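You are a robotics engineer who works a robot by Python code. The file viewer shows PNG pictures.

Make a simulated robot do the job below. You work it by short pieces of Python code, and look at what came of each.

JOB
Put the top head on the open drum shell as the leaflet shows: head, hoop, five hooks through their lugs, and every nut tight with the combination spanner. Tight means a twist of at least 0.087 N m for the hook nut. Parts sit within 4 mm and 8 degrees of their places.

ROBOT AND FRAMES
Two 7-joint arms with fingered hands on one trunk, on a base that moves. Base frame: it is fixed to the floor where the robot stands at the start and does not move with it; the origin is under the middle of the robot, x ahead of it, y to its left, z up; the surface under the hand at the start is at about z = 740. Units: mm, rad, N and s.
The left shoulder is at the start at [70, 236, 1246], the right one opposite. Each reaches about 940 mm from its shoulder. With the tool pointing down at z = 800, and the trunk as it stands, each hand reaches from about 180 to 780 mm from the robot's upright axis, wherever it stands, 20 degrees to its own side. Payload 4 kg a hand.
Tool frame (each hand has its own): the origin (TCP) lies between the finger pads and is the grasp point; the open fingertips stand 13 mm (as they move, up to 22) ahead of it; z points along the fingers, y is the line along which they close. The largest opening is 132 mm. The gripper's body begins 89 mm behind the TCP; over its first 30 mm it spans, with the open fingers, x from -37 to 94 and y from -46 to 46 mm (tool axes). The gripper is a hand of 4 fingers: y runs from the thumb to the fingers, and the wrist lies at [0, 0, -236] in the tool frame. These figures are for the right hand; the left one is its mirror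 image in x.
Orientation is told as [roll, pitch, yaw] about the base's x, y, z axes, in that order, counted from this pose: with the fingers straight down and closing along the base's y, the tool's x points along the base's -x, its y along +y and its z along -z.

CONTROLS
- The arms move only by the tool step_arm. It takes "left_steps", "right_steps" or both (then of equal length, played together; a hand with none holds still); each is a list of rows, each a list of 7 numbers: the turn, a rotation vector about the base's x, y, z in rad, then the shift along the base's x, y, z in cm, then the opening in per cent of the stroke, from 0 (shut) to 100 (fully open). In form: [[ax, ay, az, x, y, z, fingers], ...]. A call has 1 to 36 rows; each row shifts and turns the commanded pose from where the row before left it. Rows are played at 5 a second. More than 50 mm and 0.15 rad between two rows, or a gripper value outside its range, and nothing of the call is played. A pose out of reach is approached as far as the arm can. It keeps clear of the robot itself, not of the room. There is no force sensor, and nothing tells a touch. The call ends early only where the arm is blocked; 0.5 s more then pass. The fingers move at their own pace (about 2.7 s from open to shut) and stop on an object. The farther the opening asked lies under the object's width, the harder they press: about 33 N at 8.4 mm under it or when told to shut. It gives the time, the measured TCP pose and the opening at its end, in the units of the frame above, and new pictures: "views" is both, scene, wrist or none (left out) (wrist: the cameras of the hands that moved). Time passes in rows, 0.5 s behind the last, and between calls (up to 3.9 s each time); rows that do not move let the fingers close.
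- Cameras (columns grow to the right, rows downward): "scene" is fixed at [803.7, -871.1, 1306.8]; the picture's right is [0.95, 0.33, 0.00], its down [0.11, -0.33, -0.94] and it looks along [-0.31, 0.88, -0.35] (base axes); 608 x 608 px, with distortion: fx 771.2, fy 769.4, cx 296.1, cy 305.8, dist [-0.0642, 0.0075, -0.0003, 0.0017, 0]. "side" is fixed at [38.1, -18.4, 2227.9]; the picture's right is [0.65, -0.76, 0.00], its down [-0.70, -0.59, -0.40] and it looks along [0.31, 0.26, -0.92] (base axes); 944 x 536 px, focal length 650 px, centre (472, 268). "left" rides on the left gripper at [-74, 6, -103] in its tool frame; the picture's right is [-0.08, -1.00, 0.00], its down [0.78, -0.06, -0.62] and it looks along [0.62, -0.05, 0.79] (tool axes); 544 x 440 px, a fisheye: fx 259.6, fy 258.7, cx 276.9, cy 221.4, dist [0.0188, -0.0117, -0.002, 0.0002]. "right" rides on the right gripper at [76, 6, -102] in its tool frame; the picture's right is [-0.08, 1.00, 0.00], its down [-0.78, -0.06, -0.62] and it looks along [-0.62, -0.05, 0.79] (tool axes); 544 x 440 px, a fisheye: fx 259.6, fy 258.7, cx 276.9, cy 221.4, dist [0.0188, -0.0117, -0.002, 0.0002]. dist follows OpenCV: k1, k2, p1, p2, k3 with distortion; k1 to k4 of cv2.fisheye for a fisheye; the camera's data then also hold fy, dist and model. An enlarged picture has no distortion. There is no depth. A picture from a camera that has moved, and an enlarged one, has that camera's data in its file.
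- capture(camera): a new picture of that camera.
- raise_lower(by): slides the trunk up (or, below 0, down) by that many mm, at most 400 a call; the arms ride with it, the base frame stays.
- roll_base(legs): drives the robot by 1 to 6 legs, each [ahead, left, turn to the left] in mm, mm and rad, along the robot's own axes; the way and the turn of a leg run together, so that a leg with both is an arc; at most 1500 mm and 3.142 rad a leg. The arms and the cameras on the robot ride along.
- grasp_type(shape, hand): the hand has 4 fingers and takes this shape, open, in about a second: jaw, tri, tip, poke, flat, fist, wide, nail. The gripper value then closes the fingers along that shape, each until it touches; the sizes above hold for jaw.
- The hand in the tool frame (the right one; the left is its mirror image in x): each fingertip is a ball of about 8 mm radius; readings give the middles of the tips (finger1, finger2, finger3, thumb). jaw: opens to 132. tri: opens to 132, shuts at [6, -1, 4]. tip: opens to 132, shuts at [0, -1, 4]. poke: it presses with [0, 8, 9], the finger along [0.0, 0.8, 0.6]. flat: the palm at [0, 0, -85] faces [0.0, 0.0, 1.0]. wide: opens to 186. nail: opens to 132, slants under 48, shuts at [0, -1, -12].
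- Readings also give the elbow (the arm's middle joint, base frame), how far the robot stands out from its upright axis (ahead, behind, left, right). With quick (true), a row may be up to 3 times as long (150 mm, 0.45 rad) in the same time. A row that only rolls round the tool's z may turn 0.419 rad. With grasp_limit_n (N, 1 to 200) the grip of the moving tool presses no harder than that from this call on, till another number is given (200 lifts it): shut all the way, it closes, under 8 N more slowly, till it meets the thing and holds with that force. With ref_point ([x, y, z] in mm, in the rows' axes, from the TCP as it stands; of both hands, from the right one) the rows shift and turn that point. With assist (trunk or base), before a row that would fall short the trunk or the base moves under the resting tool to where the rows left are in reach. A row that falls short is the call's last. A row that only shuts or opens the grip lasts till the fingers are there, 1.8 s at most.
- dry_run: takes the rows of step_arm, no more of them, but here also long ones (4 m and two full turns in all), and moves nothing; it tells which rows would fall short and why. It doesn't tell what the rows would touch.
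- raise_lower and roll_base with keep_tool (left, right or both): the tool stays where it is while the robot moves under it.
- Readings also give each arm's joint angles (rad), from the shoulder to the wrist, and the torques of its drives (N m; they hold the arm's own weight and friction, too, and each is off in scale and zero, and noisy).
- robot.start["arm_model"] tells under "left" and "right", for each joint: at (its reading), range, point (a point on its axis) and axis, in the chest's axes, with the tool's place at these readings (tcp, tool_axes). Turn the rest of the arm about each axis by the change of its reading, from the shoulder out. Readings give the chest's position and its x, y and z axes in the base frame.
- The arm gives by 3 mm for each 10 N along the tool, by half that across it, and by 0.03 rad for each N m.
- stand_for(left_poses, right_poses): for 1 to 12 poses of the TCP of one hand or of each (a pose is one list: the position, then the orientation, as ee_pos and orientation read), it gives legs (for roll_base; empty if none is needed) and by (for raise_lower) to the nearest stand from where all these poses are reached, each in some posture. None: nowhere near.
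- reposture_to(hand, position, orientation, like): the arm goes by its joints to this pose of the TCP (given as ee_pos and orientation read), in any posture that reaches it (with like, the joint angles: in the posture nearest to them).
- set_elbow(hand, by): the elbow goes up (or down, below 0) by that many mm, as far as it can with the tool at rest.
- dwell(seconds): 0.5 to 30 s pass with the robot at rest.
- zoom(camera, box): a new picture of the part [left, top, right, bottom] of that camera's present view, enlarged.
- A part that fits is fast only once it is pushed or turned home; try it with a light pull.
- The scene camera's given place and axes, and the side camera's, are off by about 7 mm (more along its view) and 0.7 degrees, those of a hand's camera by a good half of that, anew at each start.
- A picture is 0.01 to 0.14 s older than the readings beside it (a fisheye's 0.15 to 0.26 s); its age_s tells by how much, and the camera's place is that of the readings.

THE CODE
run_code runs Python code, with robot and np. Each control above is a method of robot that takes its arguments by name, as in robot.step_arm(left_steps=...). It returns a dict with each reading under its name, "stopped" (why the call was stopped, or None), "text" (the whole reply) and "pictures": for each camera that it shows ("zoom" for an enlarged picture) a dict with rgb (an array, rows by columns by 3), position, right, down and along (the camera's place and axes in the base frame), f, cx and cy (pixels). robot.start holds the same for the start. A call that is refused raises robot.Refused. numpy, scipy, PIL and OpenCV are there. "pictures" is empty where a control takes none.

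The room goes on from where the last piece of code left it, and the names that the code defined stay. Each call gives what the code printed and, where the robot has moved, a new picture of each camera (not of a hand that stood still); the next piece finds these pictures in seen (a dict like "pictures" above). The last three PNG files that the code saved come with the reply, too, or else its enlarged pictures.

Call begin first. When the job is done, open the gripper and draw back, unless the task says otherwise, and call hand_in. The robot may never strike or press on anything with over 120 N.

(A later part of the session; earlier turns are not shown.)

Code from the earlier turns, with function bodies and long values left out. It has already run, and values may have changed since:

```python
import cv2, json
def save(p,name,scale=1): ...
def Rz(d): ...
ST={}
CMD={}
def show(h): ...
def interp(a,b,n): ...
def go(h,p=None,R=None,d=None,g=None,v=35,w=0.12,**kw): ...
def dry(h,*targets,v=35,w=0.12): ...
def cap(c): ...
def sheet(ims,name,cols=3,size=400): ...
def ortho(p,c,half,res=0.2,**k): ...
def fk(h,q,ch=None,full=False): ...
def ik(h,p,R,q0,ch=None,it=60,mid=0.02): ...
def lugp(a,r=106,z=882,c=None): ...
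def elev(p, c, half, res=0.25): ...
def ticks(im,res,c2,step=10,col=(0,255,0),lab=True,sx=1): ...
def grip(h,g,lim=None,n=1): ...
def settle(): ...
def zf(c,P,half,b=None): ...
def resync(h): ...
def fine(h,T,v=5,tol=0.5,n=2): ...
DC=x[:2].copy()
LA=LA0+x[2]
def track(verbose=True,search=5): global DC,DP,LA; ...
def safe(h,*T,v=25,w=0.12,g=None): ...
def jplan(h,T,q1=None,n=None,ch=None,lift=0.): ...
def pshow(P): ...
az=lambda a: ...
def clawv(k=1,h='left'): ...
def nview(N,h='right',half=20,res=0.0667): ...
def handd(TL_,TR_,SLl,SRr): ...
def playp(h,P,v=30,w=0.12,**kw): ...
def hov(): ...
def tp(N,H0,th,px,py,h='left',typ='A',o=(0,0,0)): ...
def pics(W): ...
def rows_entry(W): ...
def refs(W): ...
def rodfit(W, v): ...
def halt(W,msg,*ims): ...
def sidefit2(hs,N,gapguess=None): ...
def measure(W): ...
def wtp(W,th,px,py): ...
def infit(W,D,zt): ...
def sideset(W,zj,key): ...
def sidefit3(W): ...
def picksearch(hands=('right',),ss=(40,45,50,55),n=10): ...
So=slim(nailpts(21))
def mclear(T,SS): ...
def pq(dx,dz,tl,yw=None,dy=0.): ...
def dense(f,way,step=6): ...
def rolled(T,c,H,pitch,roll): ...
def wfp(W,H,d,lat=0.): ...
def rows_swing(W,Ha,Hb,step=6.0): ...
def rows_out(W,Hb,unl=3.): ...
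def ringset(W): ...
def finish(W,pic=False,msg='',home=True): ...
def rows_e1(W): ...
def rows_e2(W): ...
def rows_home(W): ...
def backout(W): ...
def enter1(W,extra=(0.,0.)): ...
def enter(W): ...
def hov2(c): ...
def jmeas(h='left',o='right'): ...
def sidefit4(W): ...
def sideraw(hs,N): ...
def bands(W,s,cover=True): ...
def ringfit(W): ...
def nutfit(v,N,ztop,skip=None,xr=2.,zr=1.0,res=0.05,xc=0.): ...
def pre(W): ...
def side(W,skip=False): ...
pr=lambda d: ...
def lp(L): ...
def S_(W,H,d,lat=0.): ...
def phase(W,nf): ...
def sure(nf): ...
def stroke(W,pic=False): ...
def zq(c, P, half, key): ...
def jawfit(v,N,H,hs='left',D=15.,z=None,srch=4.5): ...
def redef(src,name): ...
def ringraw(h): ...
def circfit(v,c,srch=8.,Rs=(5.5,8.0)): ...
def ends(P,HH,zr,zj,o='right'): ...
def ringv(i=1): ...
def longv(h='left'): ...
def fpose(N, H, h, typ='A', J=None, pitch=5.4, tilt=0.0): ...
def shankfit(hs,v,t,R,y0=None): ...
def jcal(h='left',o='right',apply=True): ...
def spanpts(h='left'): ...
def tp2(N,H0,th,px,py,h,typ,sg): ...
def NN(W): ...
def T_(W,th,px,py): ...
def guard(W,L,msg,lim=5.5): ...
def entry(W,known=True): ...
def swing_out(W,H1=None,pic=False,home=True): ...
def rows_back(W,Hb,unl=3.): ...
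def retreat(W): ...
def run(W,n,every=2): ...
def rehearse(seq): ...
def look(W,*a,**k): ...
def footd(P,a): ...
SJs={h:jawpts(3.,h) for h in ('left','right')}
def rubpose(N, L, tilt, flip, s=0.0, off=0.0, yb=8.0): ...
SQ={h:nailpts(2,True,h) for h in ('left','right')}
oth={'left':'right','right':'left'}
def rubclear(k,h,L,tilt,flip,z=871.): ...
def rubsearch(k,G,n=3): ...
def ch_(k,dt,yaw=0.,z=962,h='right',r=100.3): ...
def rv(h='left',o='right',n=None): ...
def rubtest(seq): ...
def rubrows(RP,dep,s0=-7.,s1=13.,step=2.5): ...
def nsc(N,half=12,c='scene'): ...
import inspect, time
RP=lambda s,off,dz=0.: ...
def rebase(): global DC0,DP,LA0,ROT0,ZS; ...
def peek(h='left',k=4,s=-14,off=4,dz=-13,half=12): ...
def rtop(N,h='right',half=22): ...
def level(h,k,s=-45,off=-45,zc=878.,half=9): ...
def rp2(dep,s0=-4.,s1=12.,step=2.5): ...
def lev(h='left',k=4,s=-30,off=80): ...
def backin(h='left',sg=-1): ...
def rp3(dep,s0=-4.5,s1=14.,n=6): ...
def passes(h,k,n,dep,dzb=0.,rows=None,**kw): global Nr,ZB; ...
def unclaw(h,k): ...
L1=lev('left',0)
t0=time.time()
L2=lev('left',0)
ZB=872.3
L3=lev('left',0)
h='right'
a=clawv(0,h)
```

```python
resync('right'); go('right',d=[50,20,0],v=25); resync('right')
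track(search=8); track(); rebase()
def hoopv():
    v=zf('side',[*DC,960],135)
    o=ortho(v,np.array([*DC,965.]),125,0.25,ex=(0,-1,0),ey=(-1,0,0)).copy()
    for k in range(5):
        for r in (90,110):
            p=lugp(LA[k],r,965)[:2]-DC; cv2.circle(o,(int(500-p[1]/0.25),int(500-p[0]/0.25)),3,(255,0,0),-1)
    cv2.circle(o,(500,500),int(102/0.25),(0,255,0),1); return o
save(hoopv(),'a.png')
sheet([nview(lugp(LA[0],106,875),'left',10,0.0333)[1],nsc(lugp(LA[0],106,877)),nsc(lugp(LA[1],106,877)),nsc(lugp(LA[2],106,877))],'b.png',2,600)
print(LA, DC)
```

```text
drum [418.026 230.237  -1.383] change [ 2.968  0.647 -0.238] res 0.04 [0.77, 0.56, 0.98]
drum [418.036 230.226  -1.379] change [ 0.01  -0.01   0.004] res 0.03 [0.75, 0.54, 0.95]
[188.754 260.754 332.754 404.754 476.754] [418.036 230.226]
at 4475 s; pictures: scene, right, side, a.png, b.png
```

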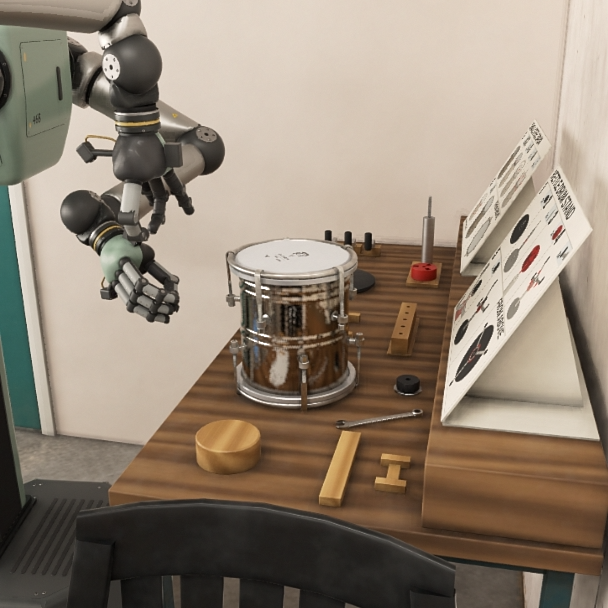

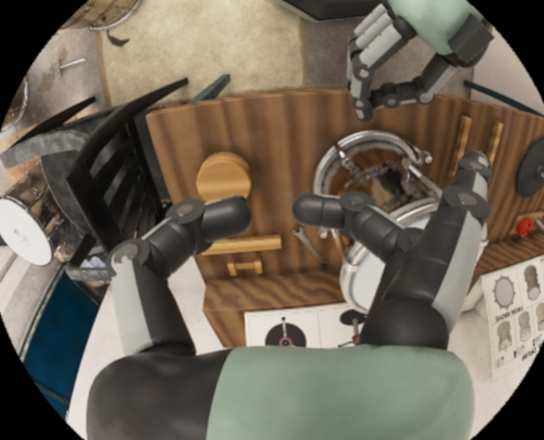

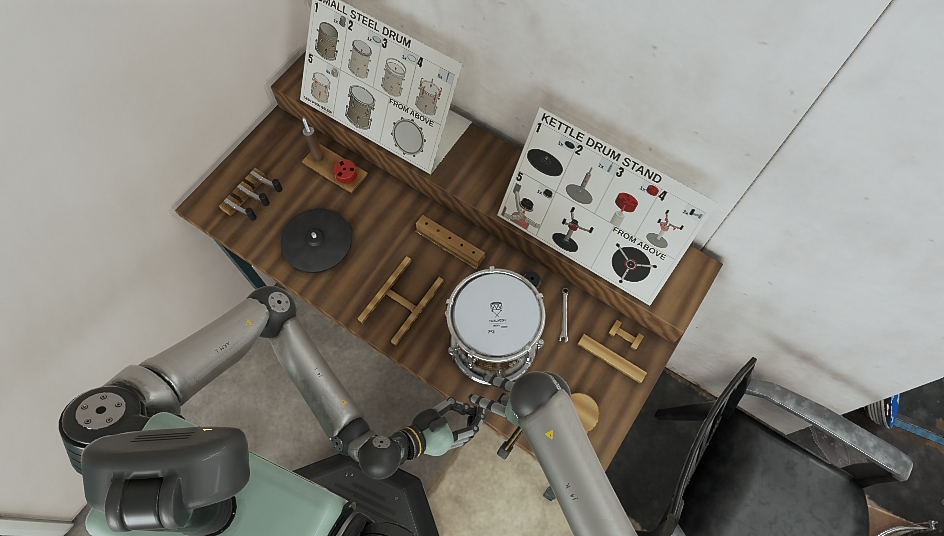

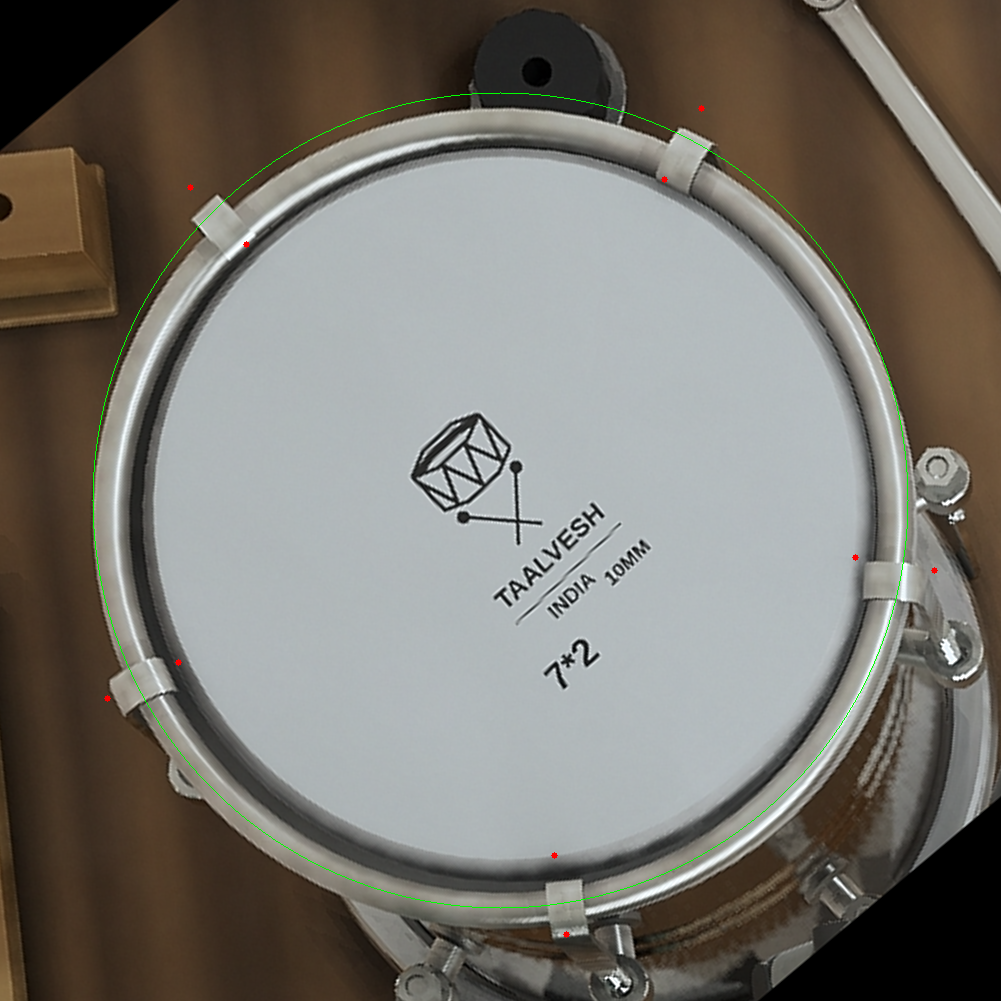

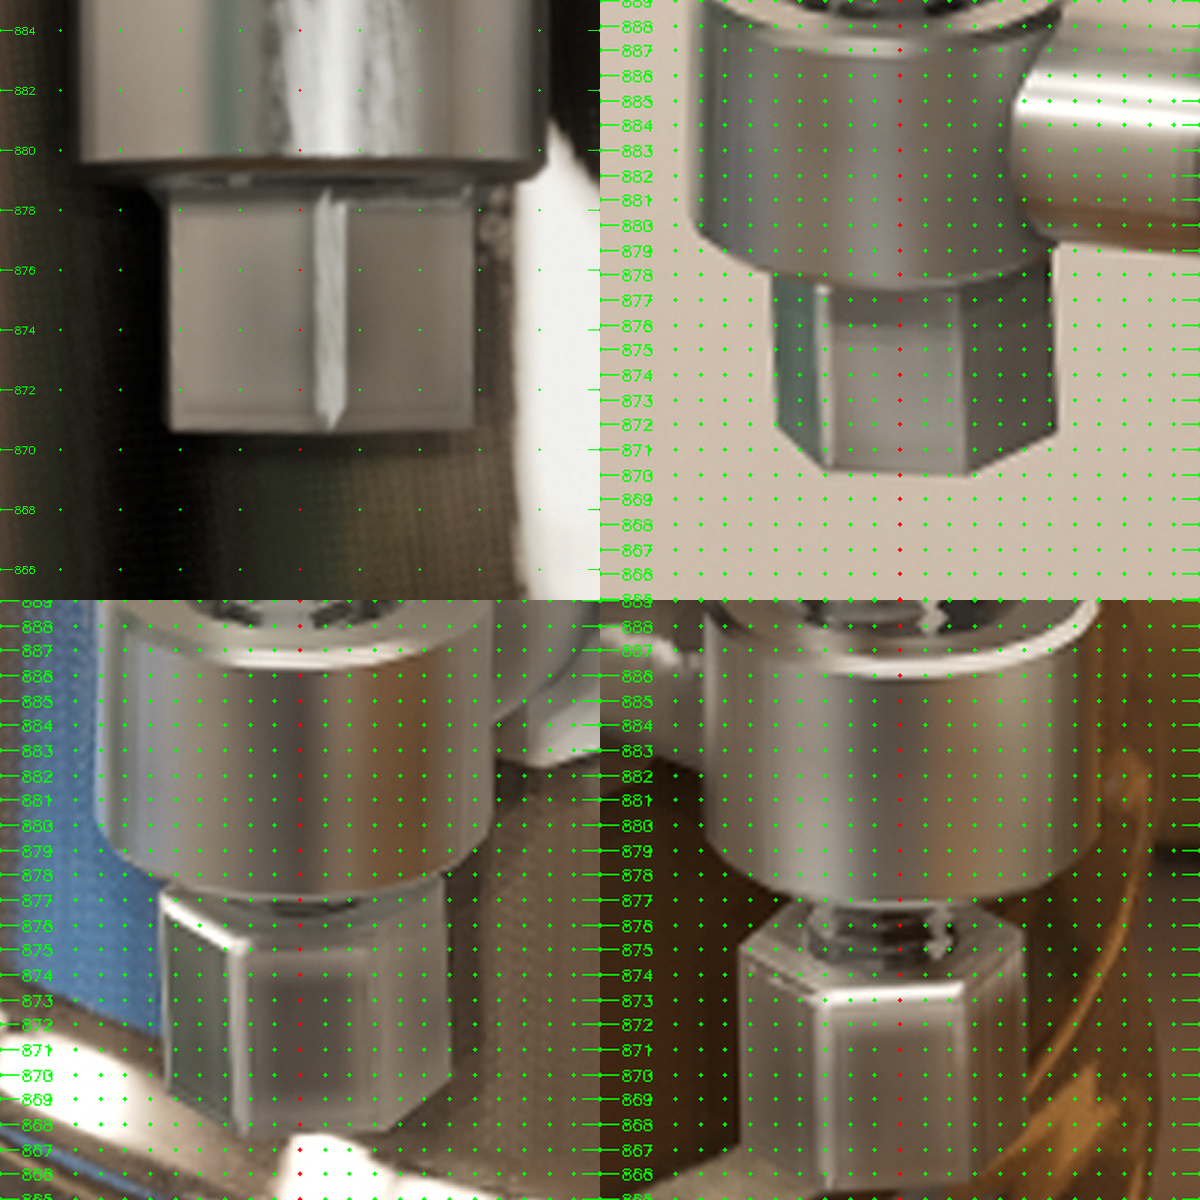

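```python
def rims(c='scene',z=950,half=16):
    p=cap(c)['position']; d=np.array([*DC,z])-p; d[2]=0; D=np.linalg.norm(d); d/=D; ex=np.array([d[1],-d[0],0]); out=[]
    for sg in (-1,1):
        R=95.; P=np.array([*DC,z])+sg*ex*R*np.sqrt(1-(R/D)**2)-d*R*R/D
        out.append(ticks(elev(zf(c,P,half+5),P,half,half/300),half/300,z,2))
    return out
sheet(rims('scene',945,22)+rims('scene',760,22),'b.png',2,600)
```

```text
at 4475 s; pictures: b.png
```

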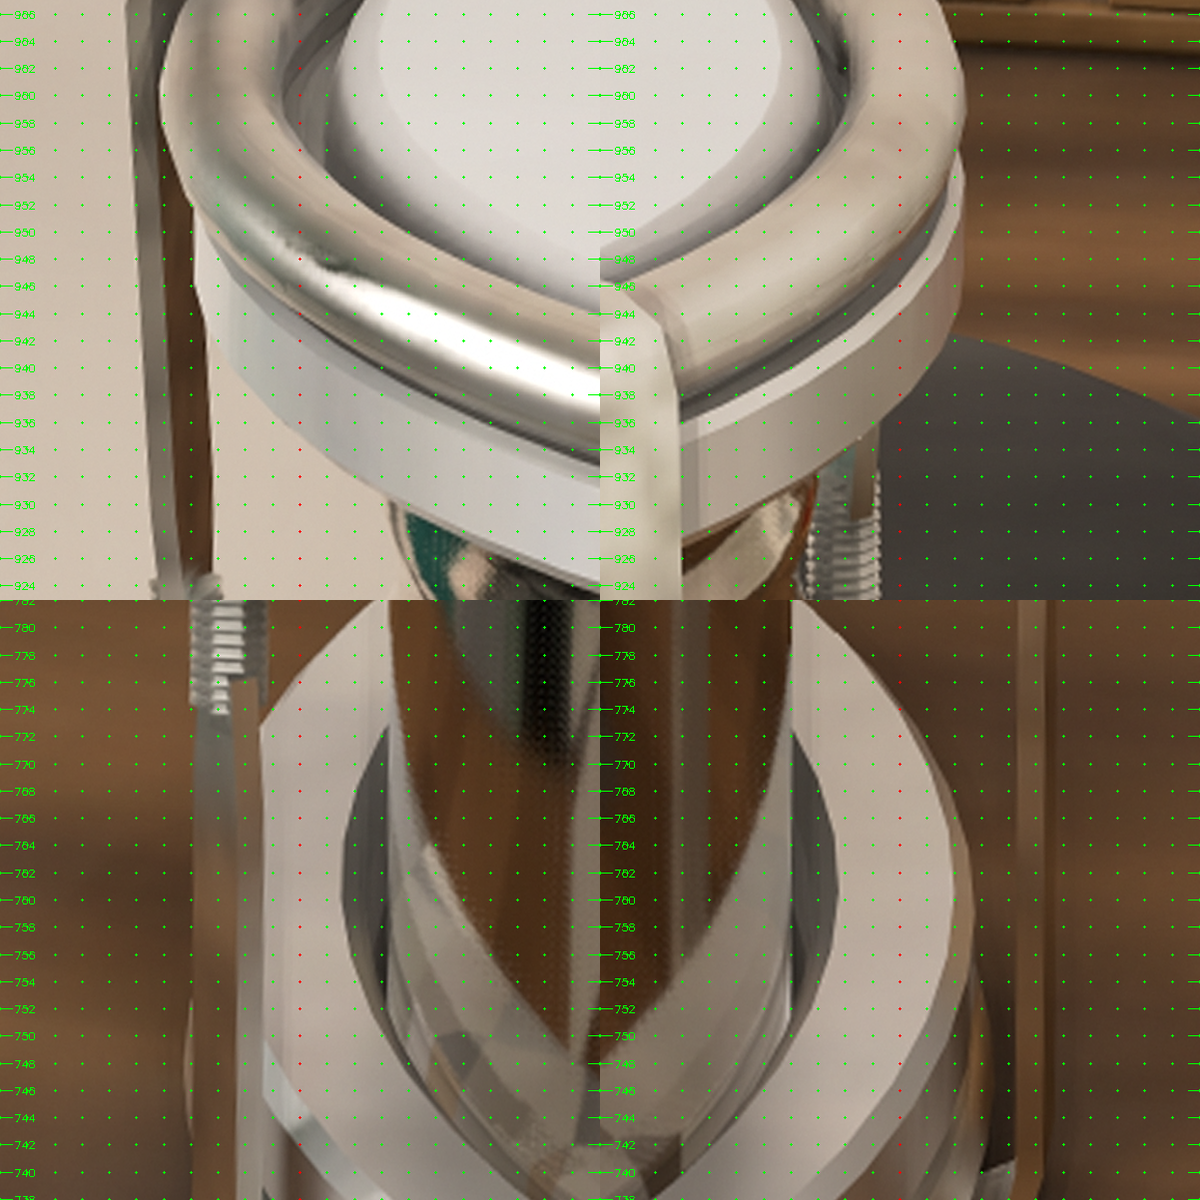

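```python
safe('right',ch_(0,0,-3,z=1020,r=103),ch_(0,0,-3,z=975,r=103)); resync('right')
fine('right',ch_(0,0,-3,z=968,r=103),v=8,n=1); a=clawv(0,'right')
sheet([a,cap('right')],'b.png',2,600); show('right')
```

```text
right pos [316.7 216.5 968.1] ori [ 3.094 -0.172  6.073] w 18.3 err [0.6   0.601 0.1  ] [ 0.111 -0.161  0.32 ] q [ 2.135  0.642 -2.187  2.023 -1.094  0.286  1.485]
at 4480 s; pictures: scene, right, side, b.png
```

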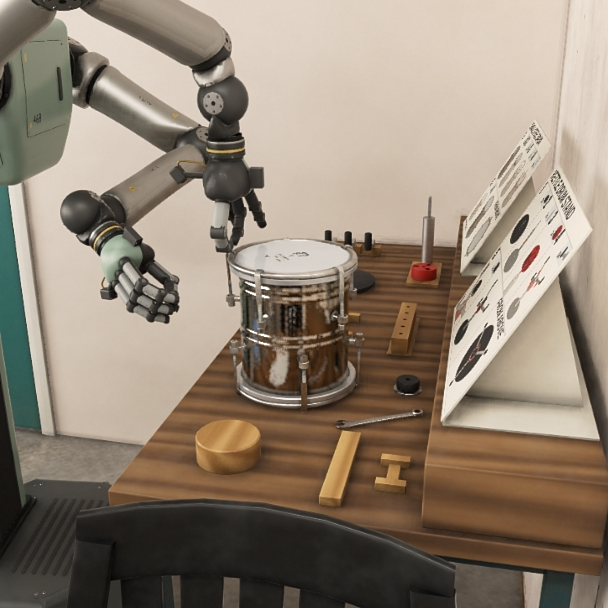

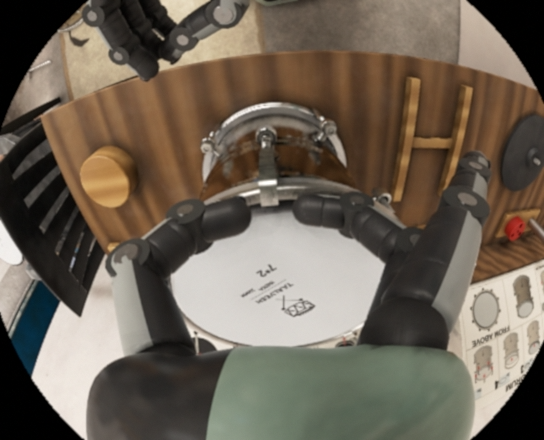

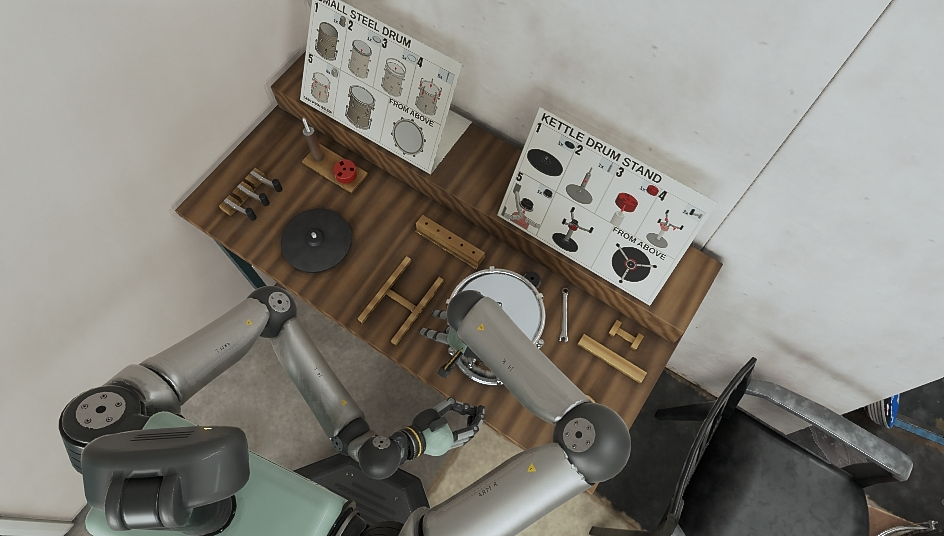

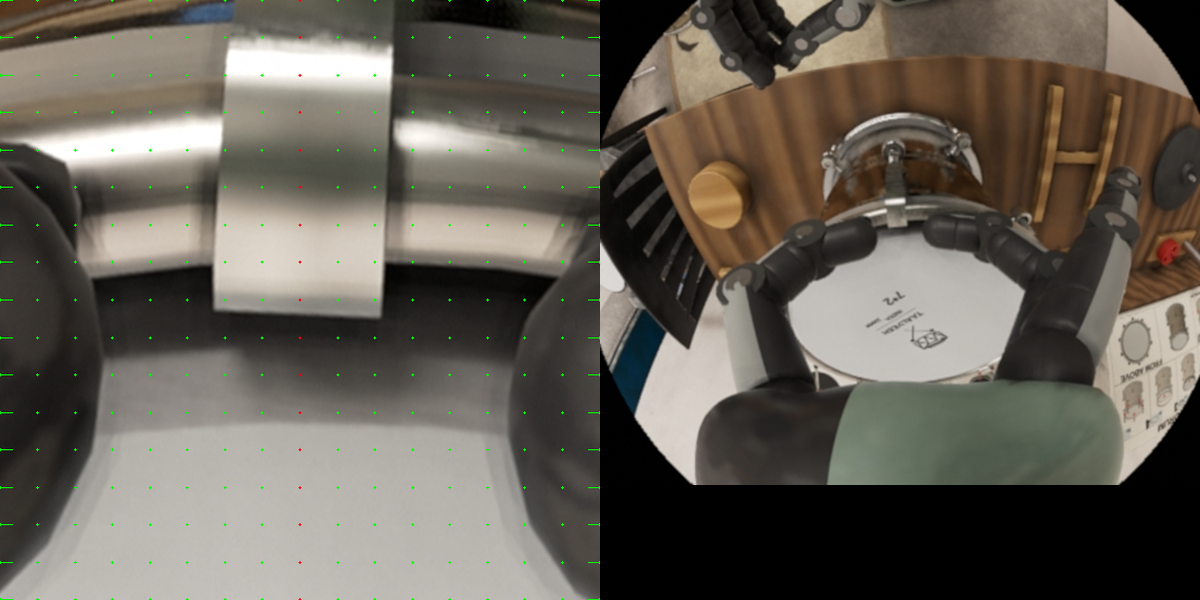

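```python
fine('right',ch_(0,0,-3,z=962.6,r=102.5),v=4,n=1); grip('right',0,7); settle()
ims=[]
for i in range(2):
    go('right',d=1.6*az(12),v=0.8); ims+=rims('scene',945,22)
track(); show('right')
sheet(ims,'b.png',2,600)
```

```text
drum [418.021 230.221   0.009] change [-0.016 -0.005  0.009] res 0.01 [0.92, 0.19, 0.99]
right pos [317.5 215.8 962.2] ori [ 3.151 -0.344  5.672] w 1.1 err [-2.225 -0.841 -0.4  ] [ 0.185 -0.327 -0.081] q [ 2.121  0.641 -2.189  2.011 -1.089  0.278  1.482]
at 4487 s; pictures: scene, right, side, b.png
```

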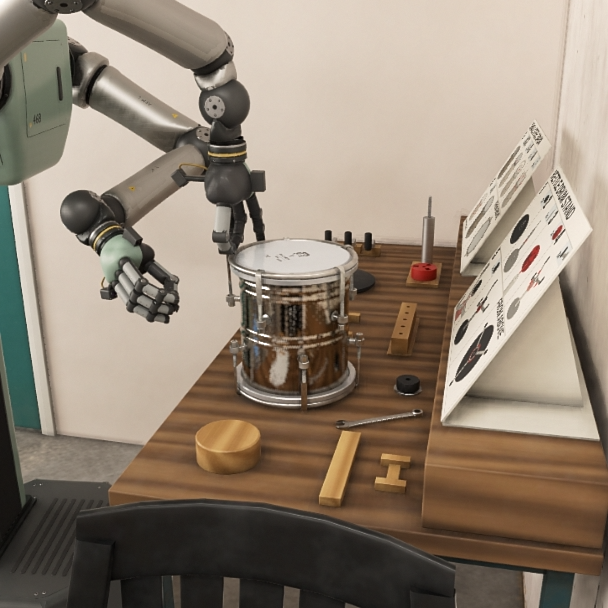

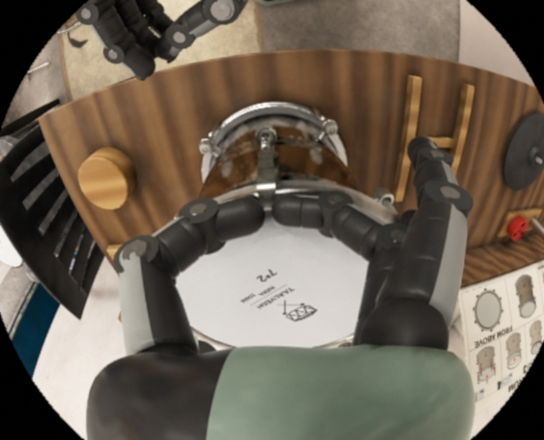

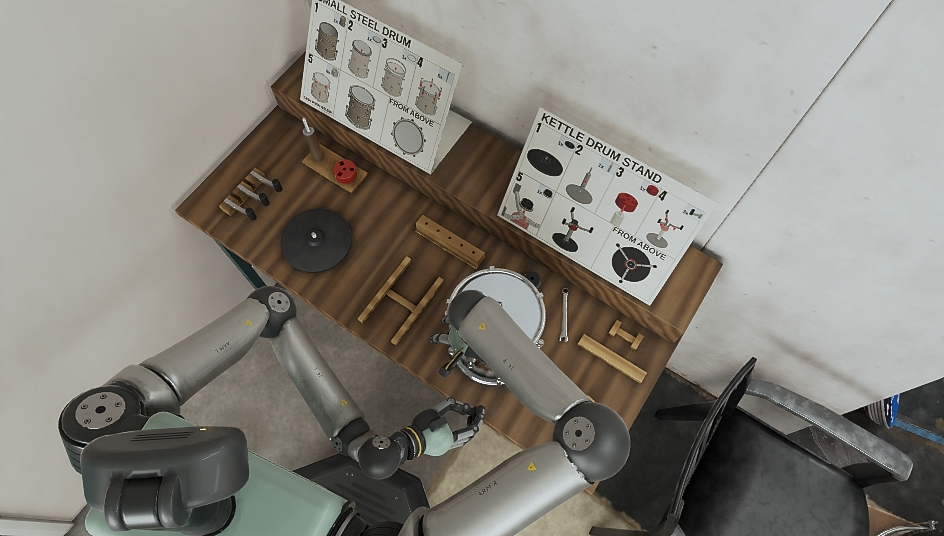

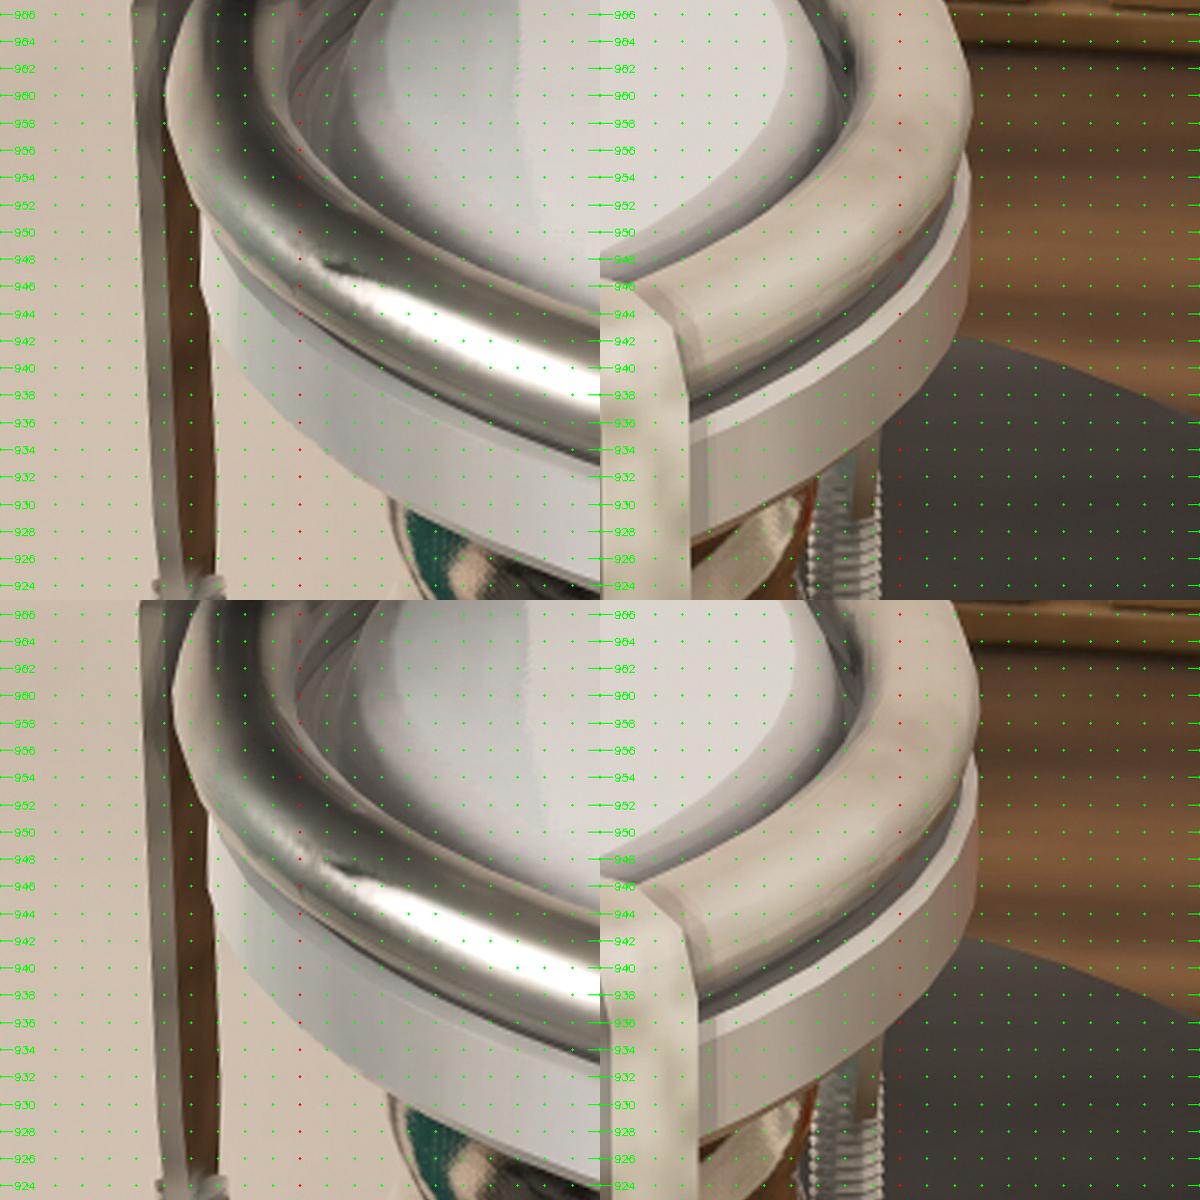

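```python
go('right',d=1.4*az(12),v=0.7); ims=rims('scene',945,22); track(); show('right')
sheet(ims,'b.png',2,600)
```

```text
drum [418.04  230.217   0.005] change [ 0.02  -0.004 -0.003] res 0.01 [0.97, 0.19, 0.98]
right pos [319.4 215.9 961.6] ori [ 3.209 -0.172  5.959] w 1.1 err [-1.694 -1.032 -1.   ] [ 0.225 -0.15   0.205] q [ 2.117  0.639 -2.189  2.004 -1.089  0.281  1.477]
at 4488 s; pictures: scene, side, b.png
```

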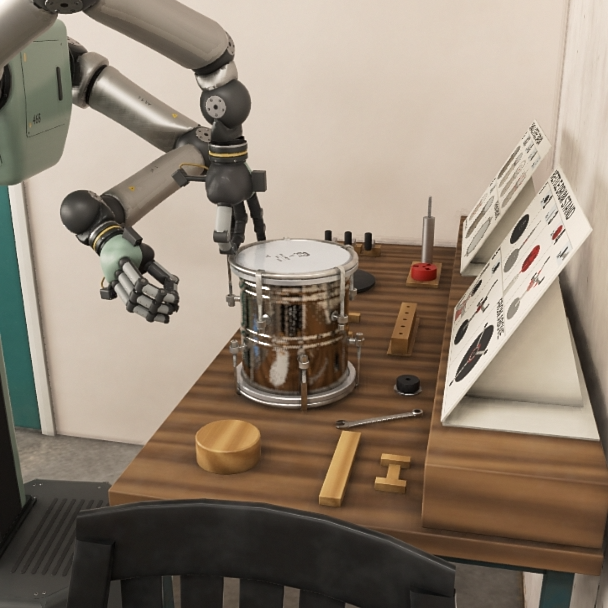

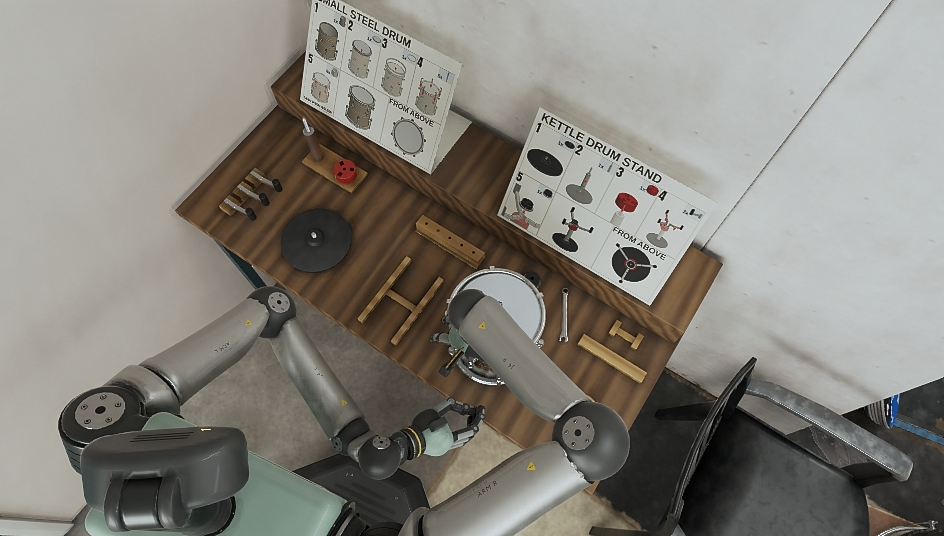

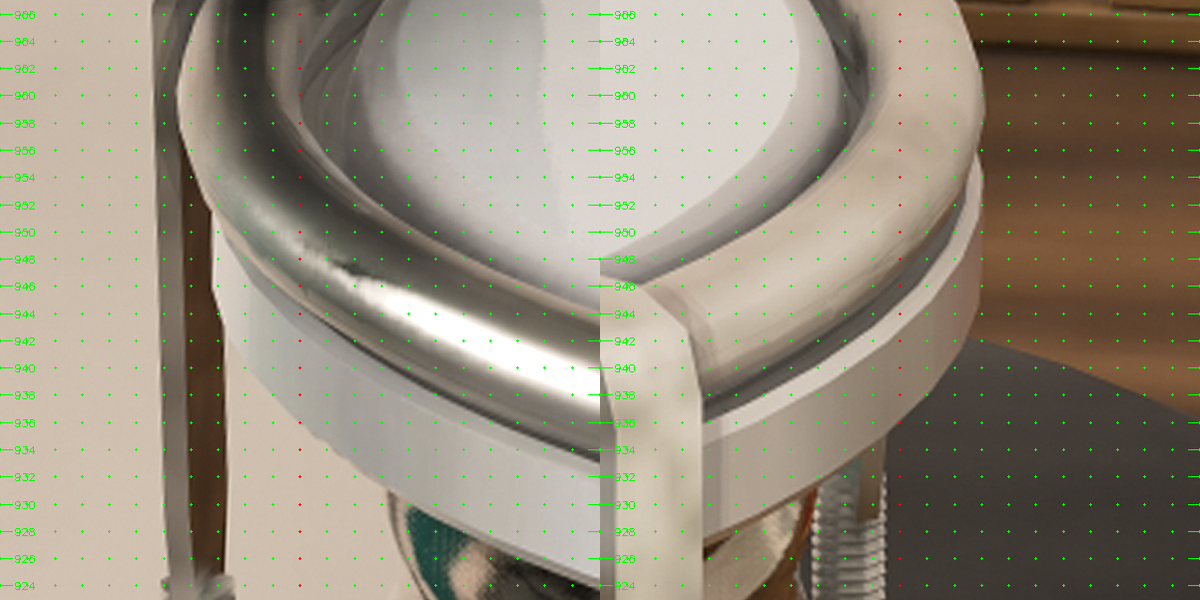

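```python
go('right',d=1.0*az(12),v=0.7); ims=rims('scene',945,22)
go('right',d=-2.2*az(LA[0]+180),v=0.8); ims+=rims('scene',945,22)
a=unclaw('right',0)
sheet(ims+[a,nview(lugp(LA[0],106,875),'left',10,0.0333)[1]],'b.png',2,500)
```

```text
drum [418.075 230.228  -0.002] change [ 0.034  0.012 -0.007] res 0.01 [0.93, 0.18, 0.97]
at 4495 s; pictures: scene, right, side, b.png
```

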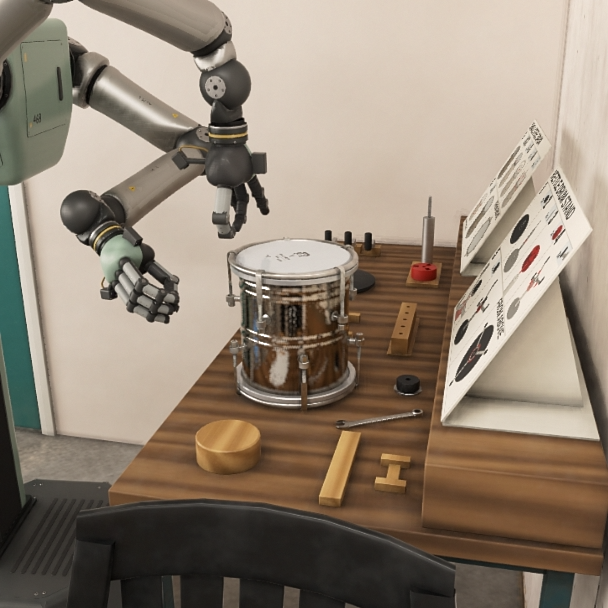

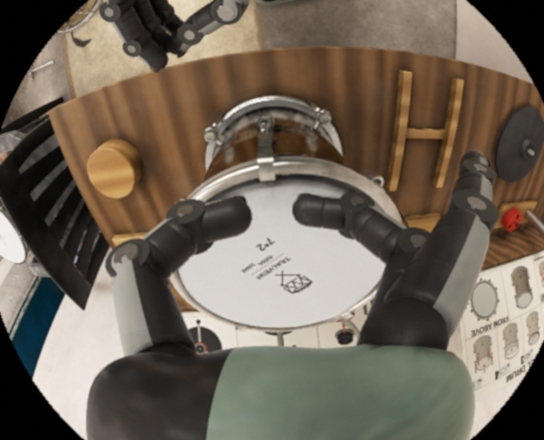

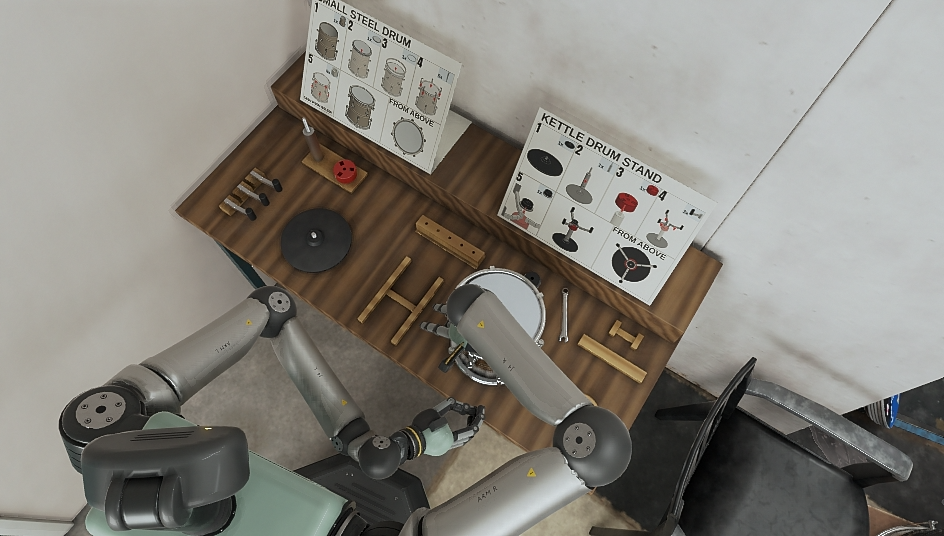

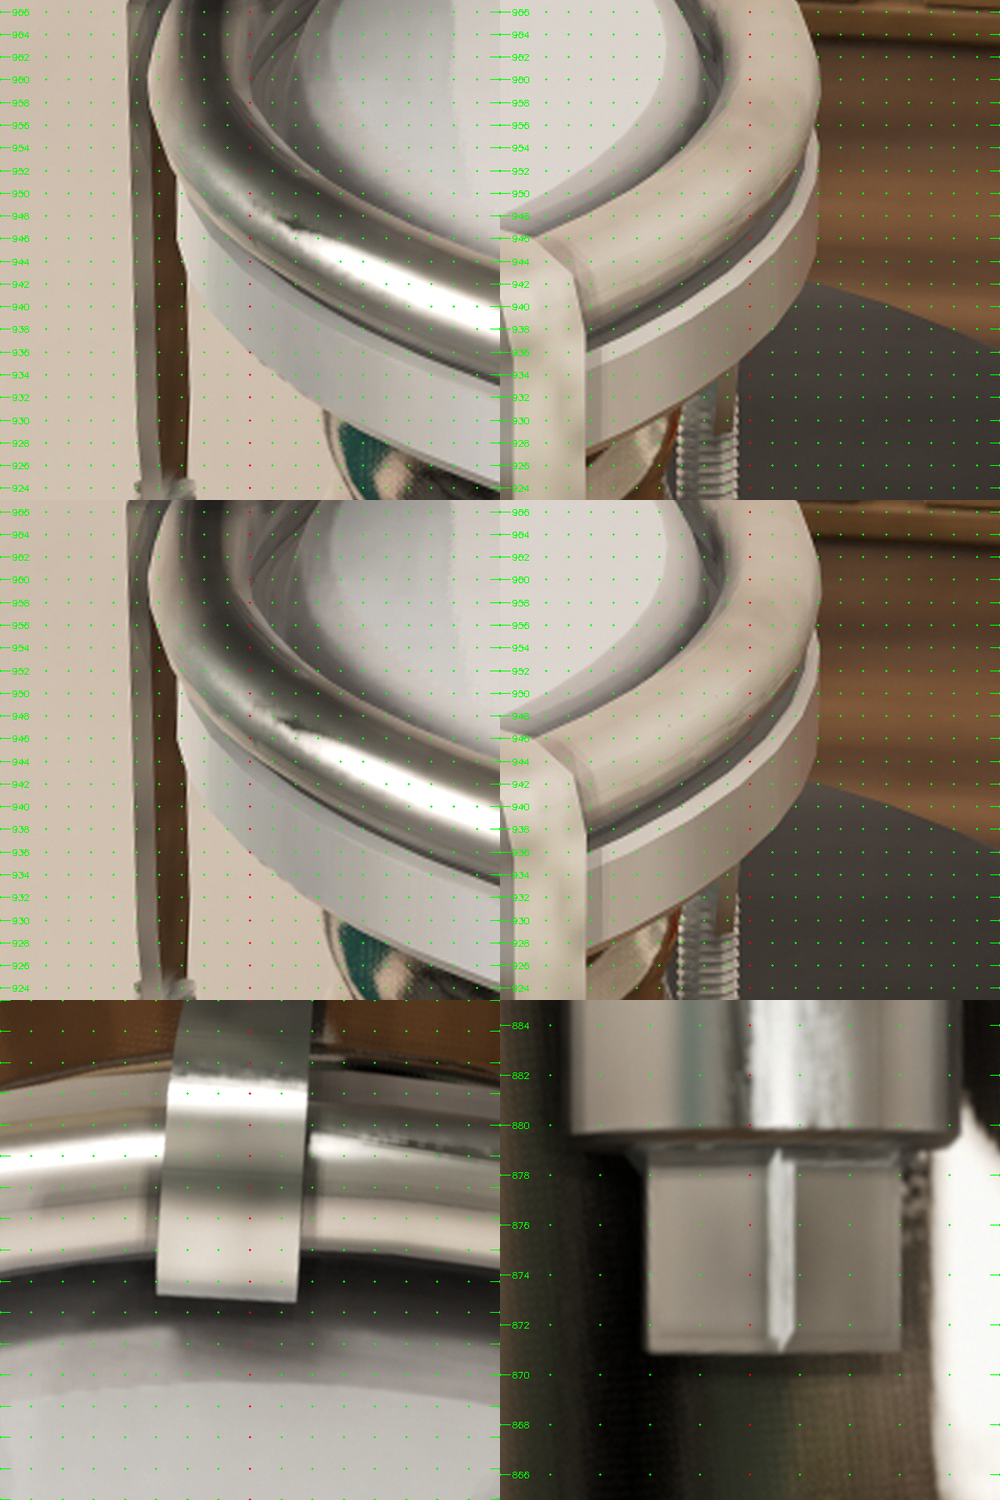

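```python
def rel(T,G):
    # world pose that the hand must have now so that it is T once the base stands at G=(x,y,hd)
    bx,by,h0=ST['robot x, y, heading']; Rr=Rz(np.degrees(h0)-G[2])
    return (np.array([bx,by,0])+Rr@(T[0]-np.array([G[0],G[1],0])),Rr@T[1])
def armpts(h,q):
    t,R,P,A=fk(h,q,None,True); pts=[P[1],P[3],P[5],t]
    return np.concatenate([a+(b-a)*np.linspace(0,1,8)[:,None] for a,b in zip(pts[:-1],pts[1:])])
def armd(ql,qr): return np.linalg.norm(armpts('left',ql)[:,None]-armpts('right',qr)[None],axis=2).min()
def jinfo(h,T,seed,S,lift=0.):
    q1,e,m=ik(h,*T,seed,it=100); P=jplan(h,T,q1,lift=lift); q0=np.array(ST[h+'_joint angles']); o=oth[h]; qo=np.array(ST[o+'_joint angles'])
    Q=[q0+(q1-q0)*s for s in np.linspace(0,1,8)]
    print(h,'q1',q1.round(2),round(e,2),round(m,2),'clear',min(mclear(x,S) for x in P),'arm-arm',round(min(armd(q,qo) if h=='left' else armd(qo,q) for q in Q)),'zmin',round(min(p[2] for p,_ in P)))
    return P
G1=(0,400,-35)
k=1; ZB=871.3; Nr=lugp(LA[1],105.8,ZB); Lr=LA[1]-28
TR1=RP(-90,10,170); TL1=ch_(1,0,0,z=1090,h='left')
TL1=(TL1[0]+[0,120,0],TL1[1])
print(rel(TR1,G1)[0],rel(TL1,G1)[0])
PLa=interp(CMD['left'],(np.array([110,420.,900]),Rz(-70)@CMD['left'][1]),8); print(dry('left',*PLa),[round(handd(x,CMD['right'],SJs['left'],So)) for x in PLa])
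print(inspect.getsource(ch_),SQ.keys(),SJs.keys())
```

```text
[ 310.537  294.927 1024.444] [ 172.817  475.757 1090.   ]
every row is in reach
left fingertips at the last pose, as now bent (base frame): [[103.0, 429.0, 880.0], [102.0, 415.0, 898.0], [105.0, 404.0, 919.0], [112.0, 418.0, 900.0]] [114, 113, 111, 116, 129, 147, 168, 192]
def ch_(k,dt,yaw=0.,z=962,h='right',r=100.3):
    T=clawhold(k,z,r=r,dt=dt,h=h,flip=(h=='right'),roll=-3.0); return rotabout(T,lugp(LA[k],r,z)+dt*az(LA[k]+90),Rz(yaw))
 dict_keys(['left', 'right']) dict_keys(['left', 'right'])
at 4495 s; pictures: scene, side
```

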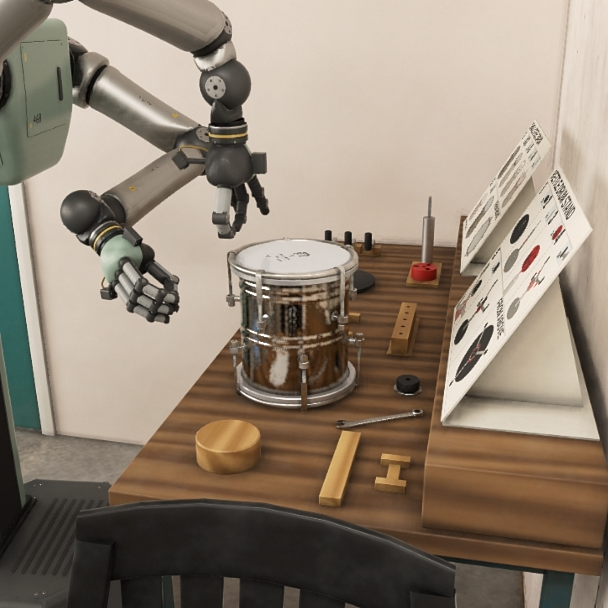

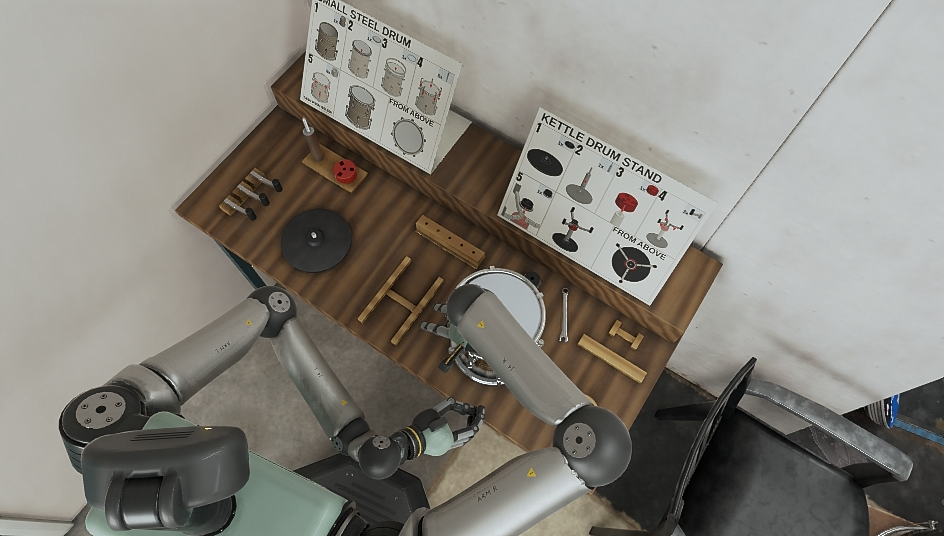

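```python
playp('left',PLa,v=35); resync('left'); go('right',d=[0,0,70],v=30); resync('right')
TL1=ch_(1,0,0,z=1060,h='left'); TL1=(TL1[0]+[40,130,0],TL1[1])
PL_=jinfo('left',rel(TL1,G1),[2.1,0.1,-2.1,1.8,-1.0,0.4,-2.6],[SJs['left']]); pshow(PL_)
print(dry('left',*PL_))
TR1=RP(-90,10,200)
PR_=jinfo('right',rel(TR1,G1),[0.7,0.8,-1.0,1.8,-0.7,0.2,2.3],[So]); pshow(PR_); print(dry('right',*PR_))
```

```text
left q1 [ 2.35  0.51 -2.08  2.13 -1.16  0.47 -2.73] 0.0 0.28 clear (183.3, 'H', 91) arm-arm 305 zmin 911
[116. 421. 911.] z [-0.03 -0.8  -0.59] x [-0.27 -0.56  0.78] wrist [ 124.  611. 1051.]
[124. 424. 922.] z [-0.08 -0.74 -0.66] x [-0.53 -0.53  0.66] wrist [ 142.  599. 1079.]
[133. 430. 934.] z [-0.1  -0.67 -0.74] x [-0.75 -0.44  0.5 ] wrist [ 158.  587. 1108.]
[143. 439. 947.] z [-0.11 -0.57 -0.81] x [-0.9  -0.28  0.32] wrist [ 170.  575. 1139.]
[153. 451. 963.] z [-0.11 -0.47 -0.88] x [-0.98 -0.08  0.16] wrist [ 178.  562. 1170.]
[163. 465. 982.] z [-0.09 -0.35 -0.93] x [-0.99  0.15  0.04] wrist [ 184.  549. 1202.]
[ 173.  480. 1004.] z [-0.06 -0.23 -0.97] x [-0.93  0.38 -0.03] wrist [ 186.  535. 1234.]
[ 182.  497. 1030.] z [-0.01 -0.1  -0.99] x [-0.81  0.58 -0.05] wrist [ 185.  520. 1265.]
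[ 191.  513. 1060.] z [ 0.04  0.03 -1.  ] x [-0.66  0.75 -0.  ] wrist [ 181.  505. 1296.]
every row is in reach
left fingertips at the last pose, as now bent (base frame): [[210.0, 499.0, 1057.0], [197.0, 517.0, 1055.0], [179.0, 533.0, 1056.0], [188.0, 510.0, 1057.0]]
right q1 [ 1.02  1.03 -0.86  1.94 -1.07  0.46  2.58] 0.0 0.4 clear (67.6, 'hoop', 44) arm-arm 236 zmin 1040
[ 296.  259. 1045.] z [-0.1   0.19 -0.98] x [-0.99  0.01  0.11] wrist [ 320.  213. 1275.]
[ 277.  292. 1040.] z [-0.19  0.33 -0.92] x [-0.96  0.14  0.25] wrist [ 323.  214. 1258.]
[ 267.  315. 1041.] z [-0.26  0.46 -0.85] x [-0.88  0.25  0.4 ] wrist [ 328.  207. 1242.]
[ 267.  326. 1046.] z [-0.29  0.58 -0.76] x [-0.75  0.36  0.56] wrist [ 335.  190. 1226.]
[ 275.  327. 1051.] z [-0.29  0.68 -0.68] x [-0.57  0.45  0.69] wrist [ 343.  167. 1211.]
[ 291.  316. 1054.] z [-0.25  0.76 -0.59] x [-0.35  0.5   0.79] wrist [ 351.  136. 1195.]
[ 311.  295. 1054.] z [-0.19  0.83 -0.53] x [-0.12  0.52  0.85] wrist [ 356.  100. 1180.]
every row is in reach
right fingertips at the last pose, as now bent (base frame): [[410.0, 321.0, 1080.0], [330.0, 291.0, 1060.0], [417.0, 297.0, 1042.0], [295.0, 282.0, 1060.0]]
at 4502 s; pictures: scene, right, left, side
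```

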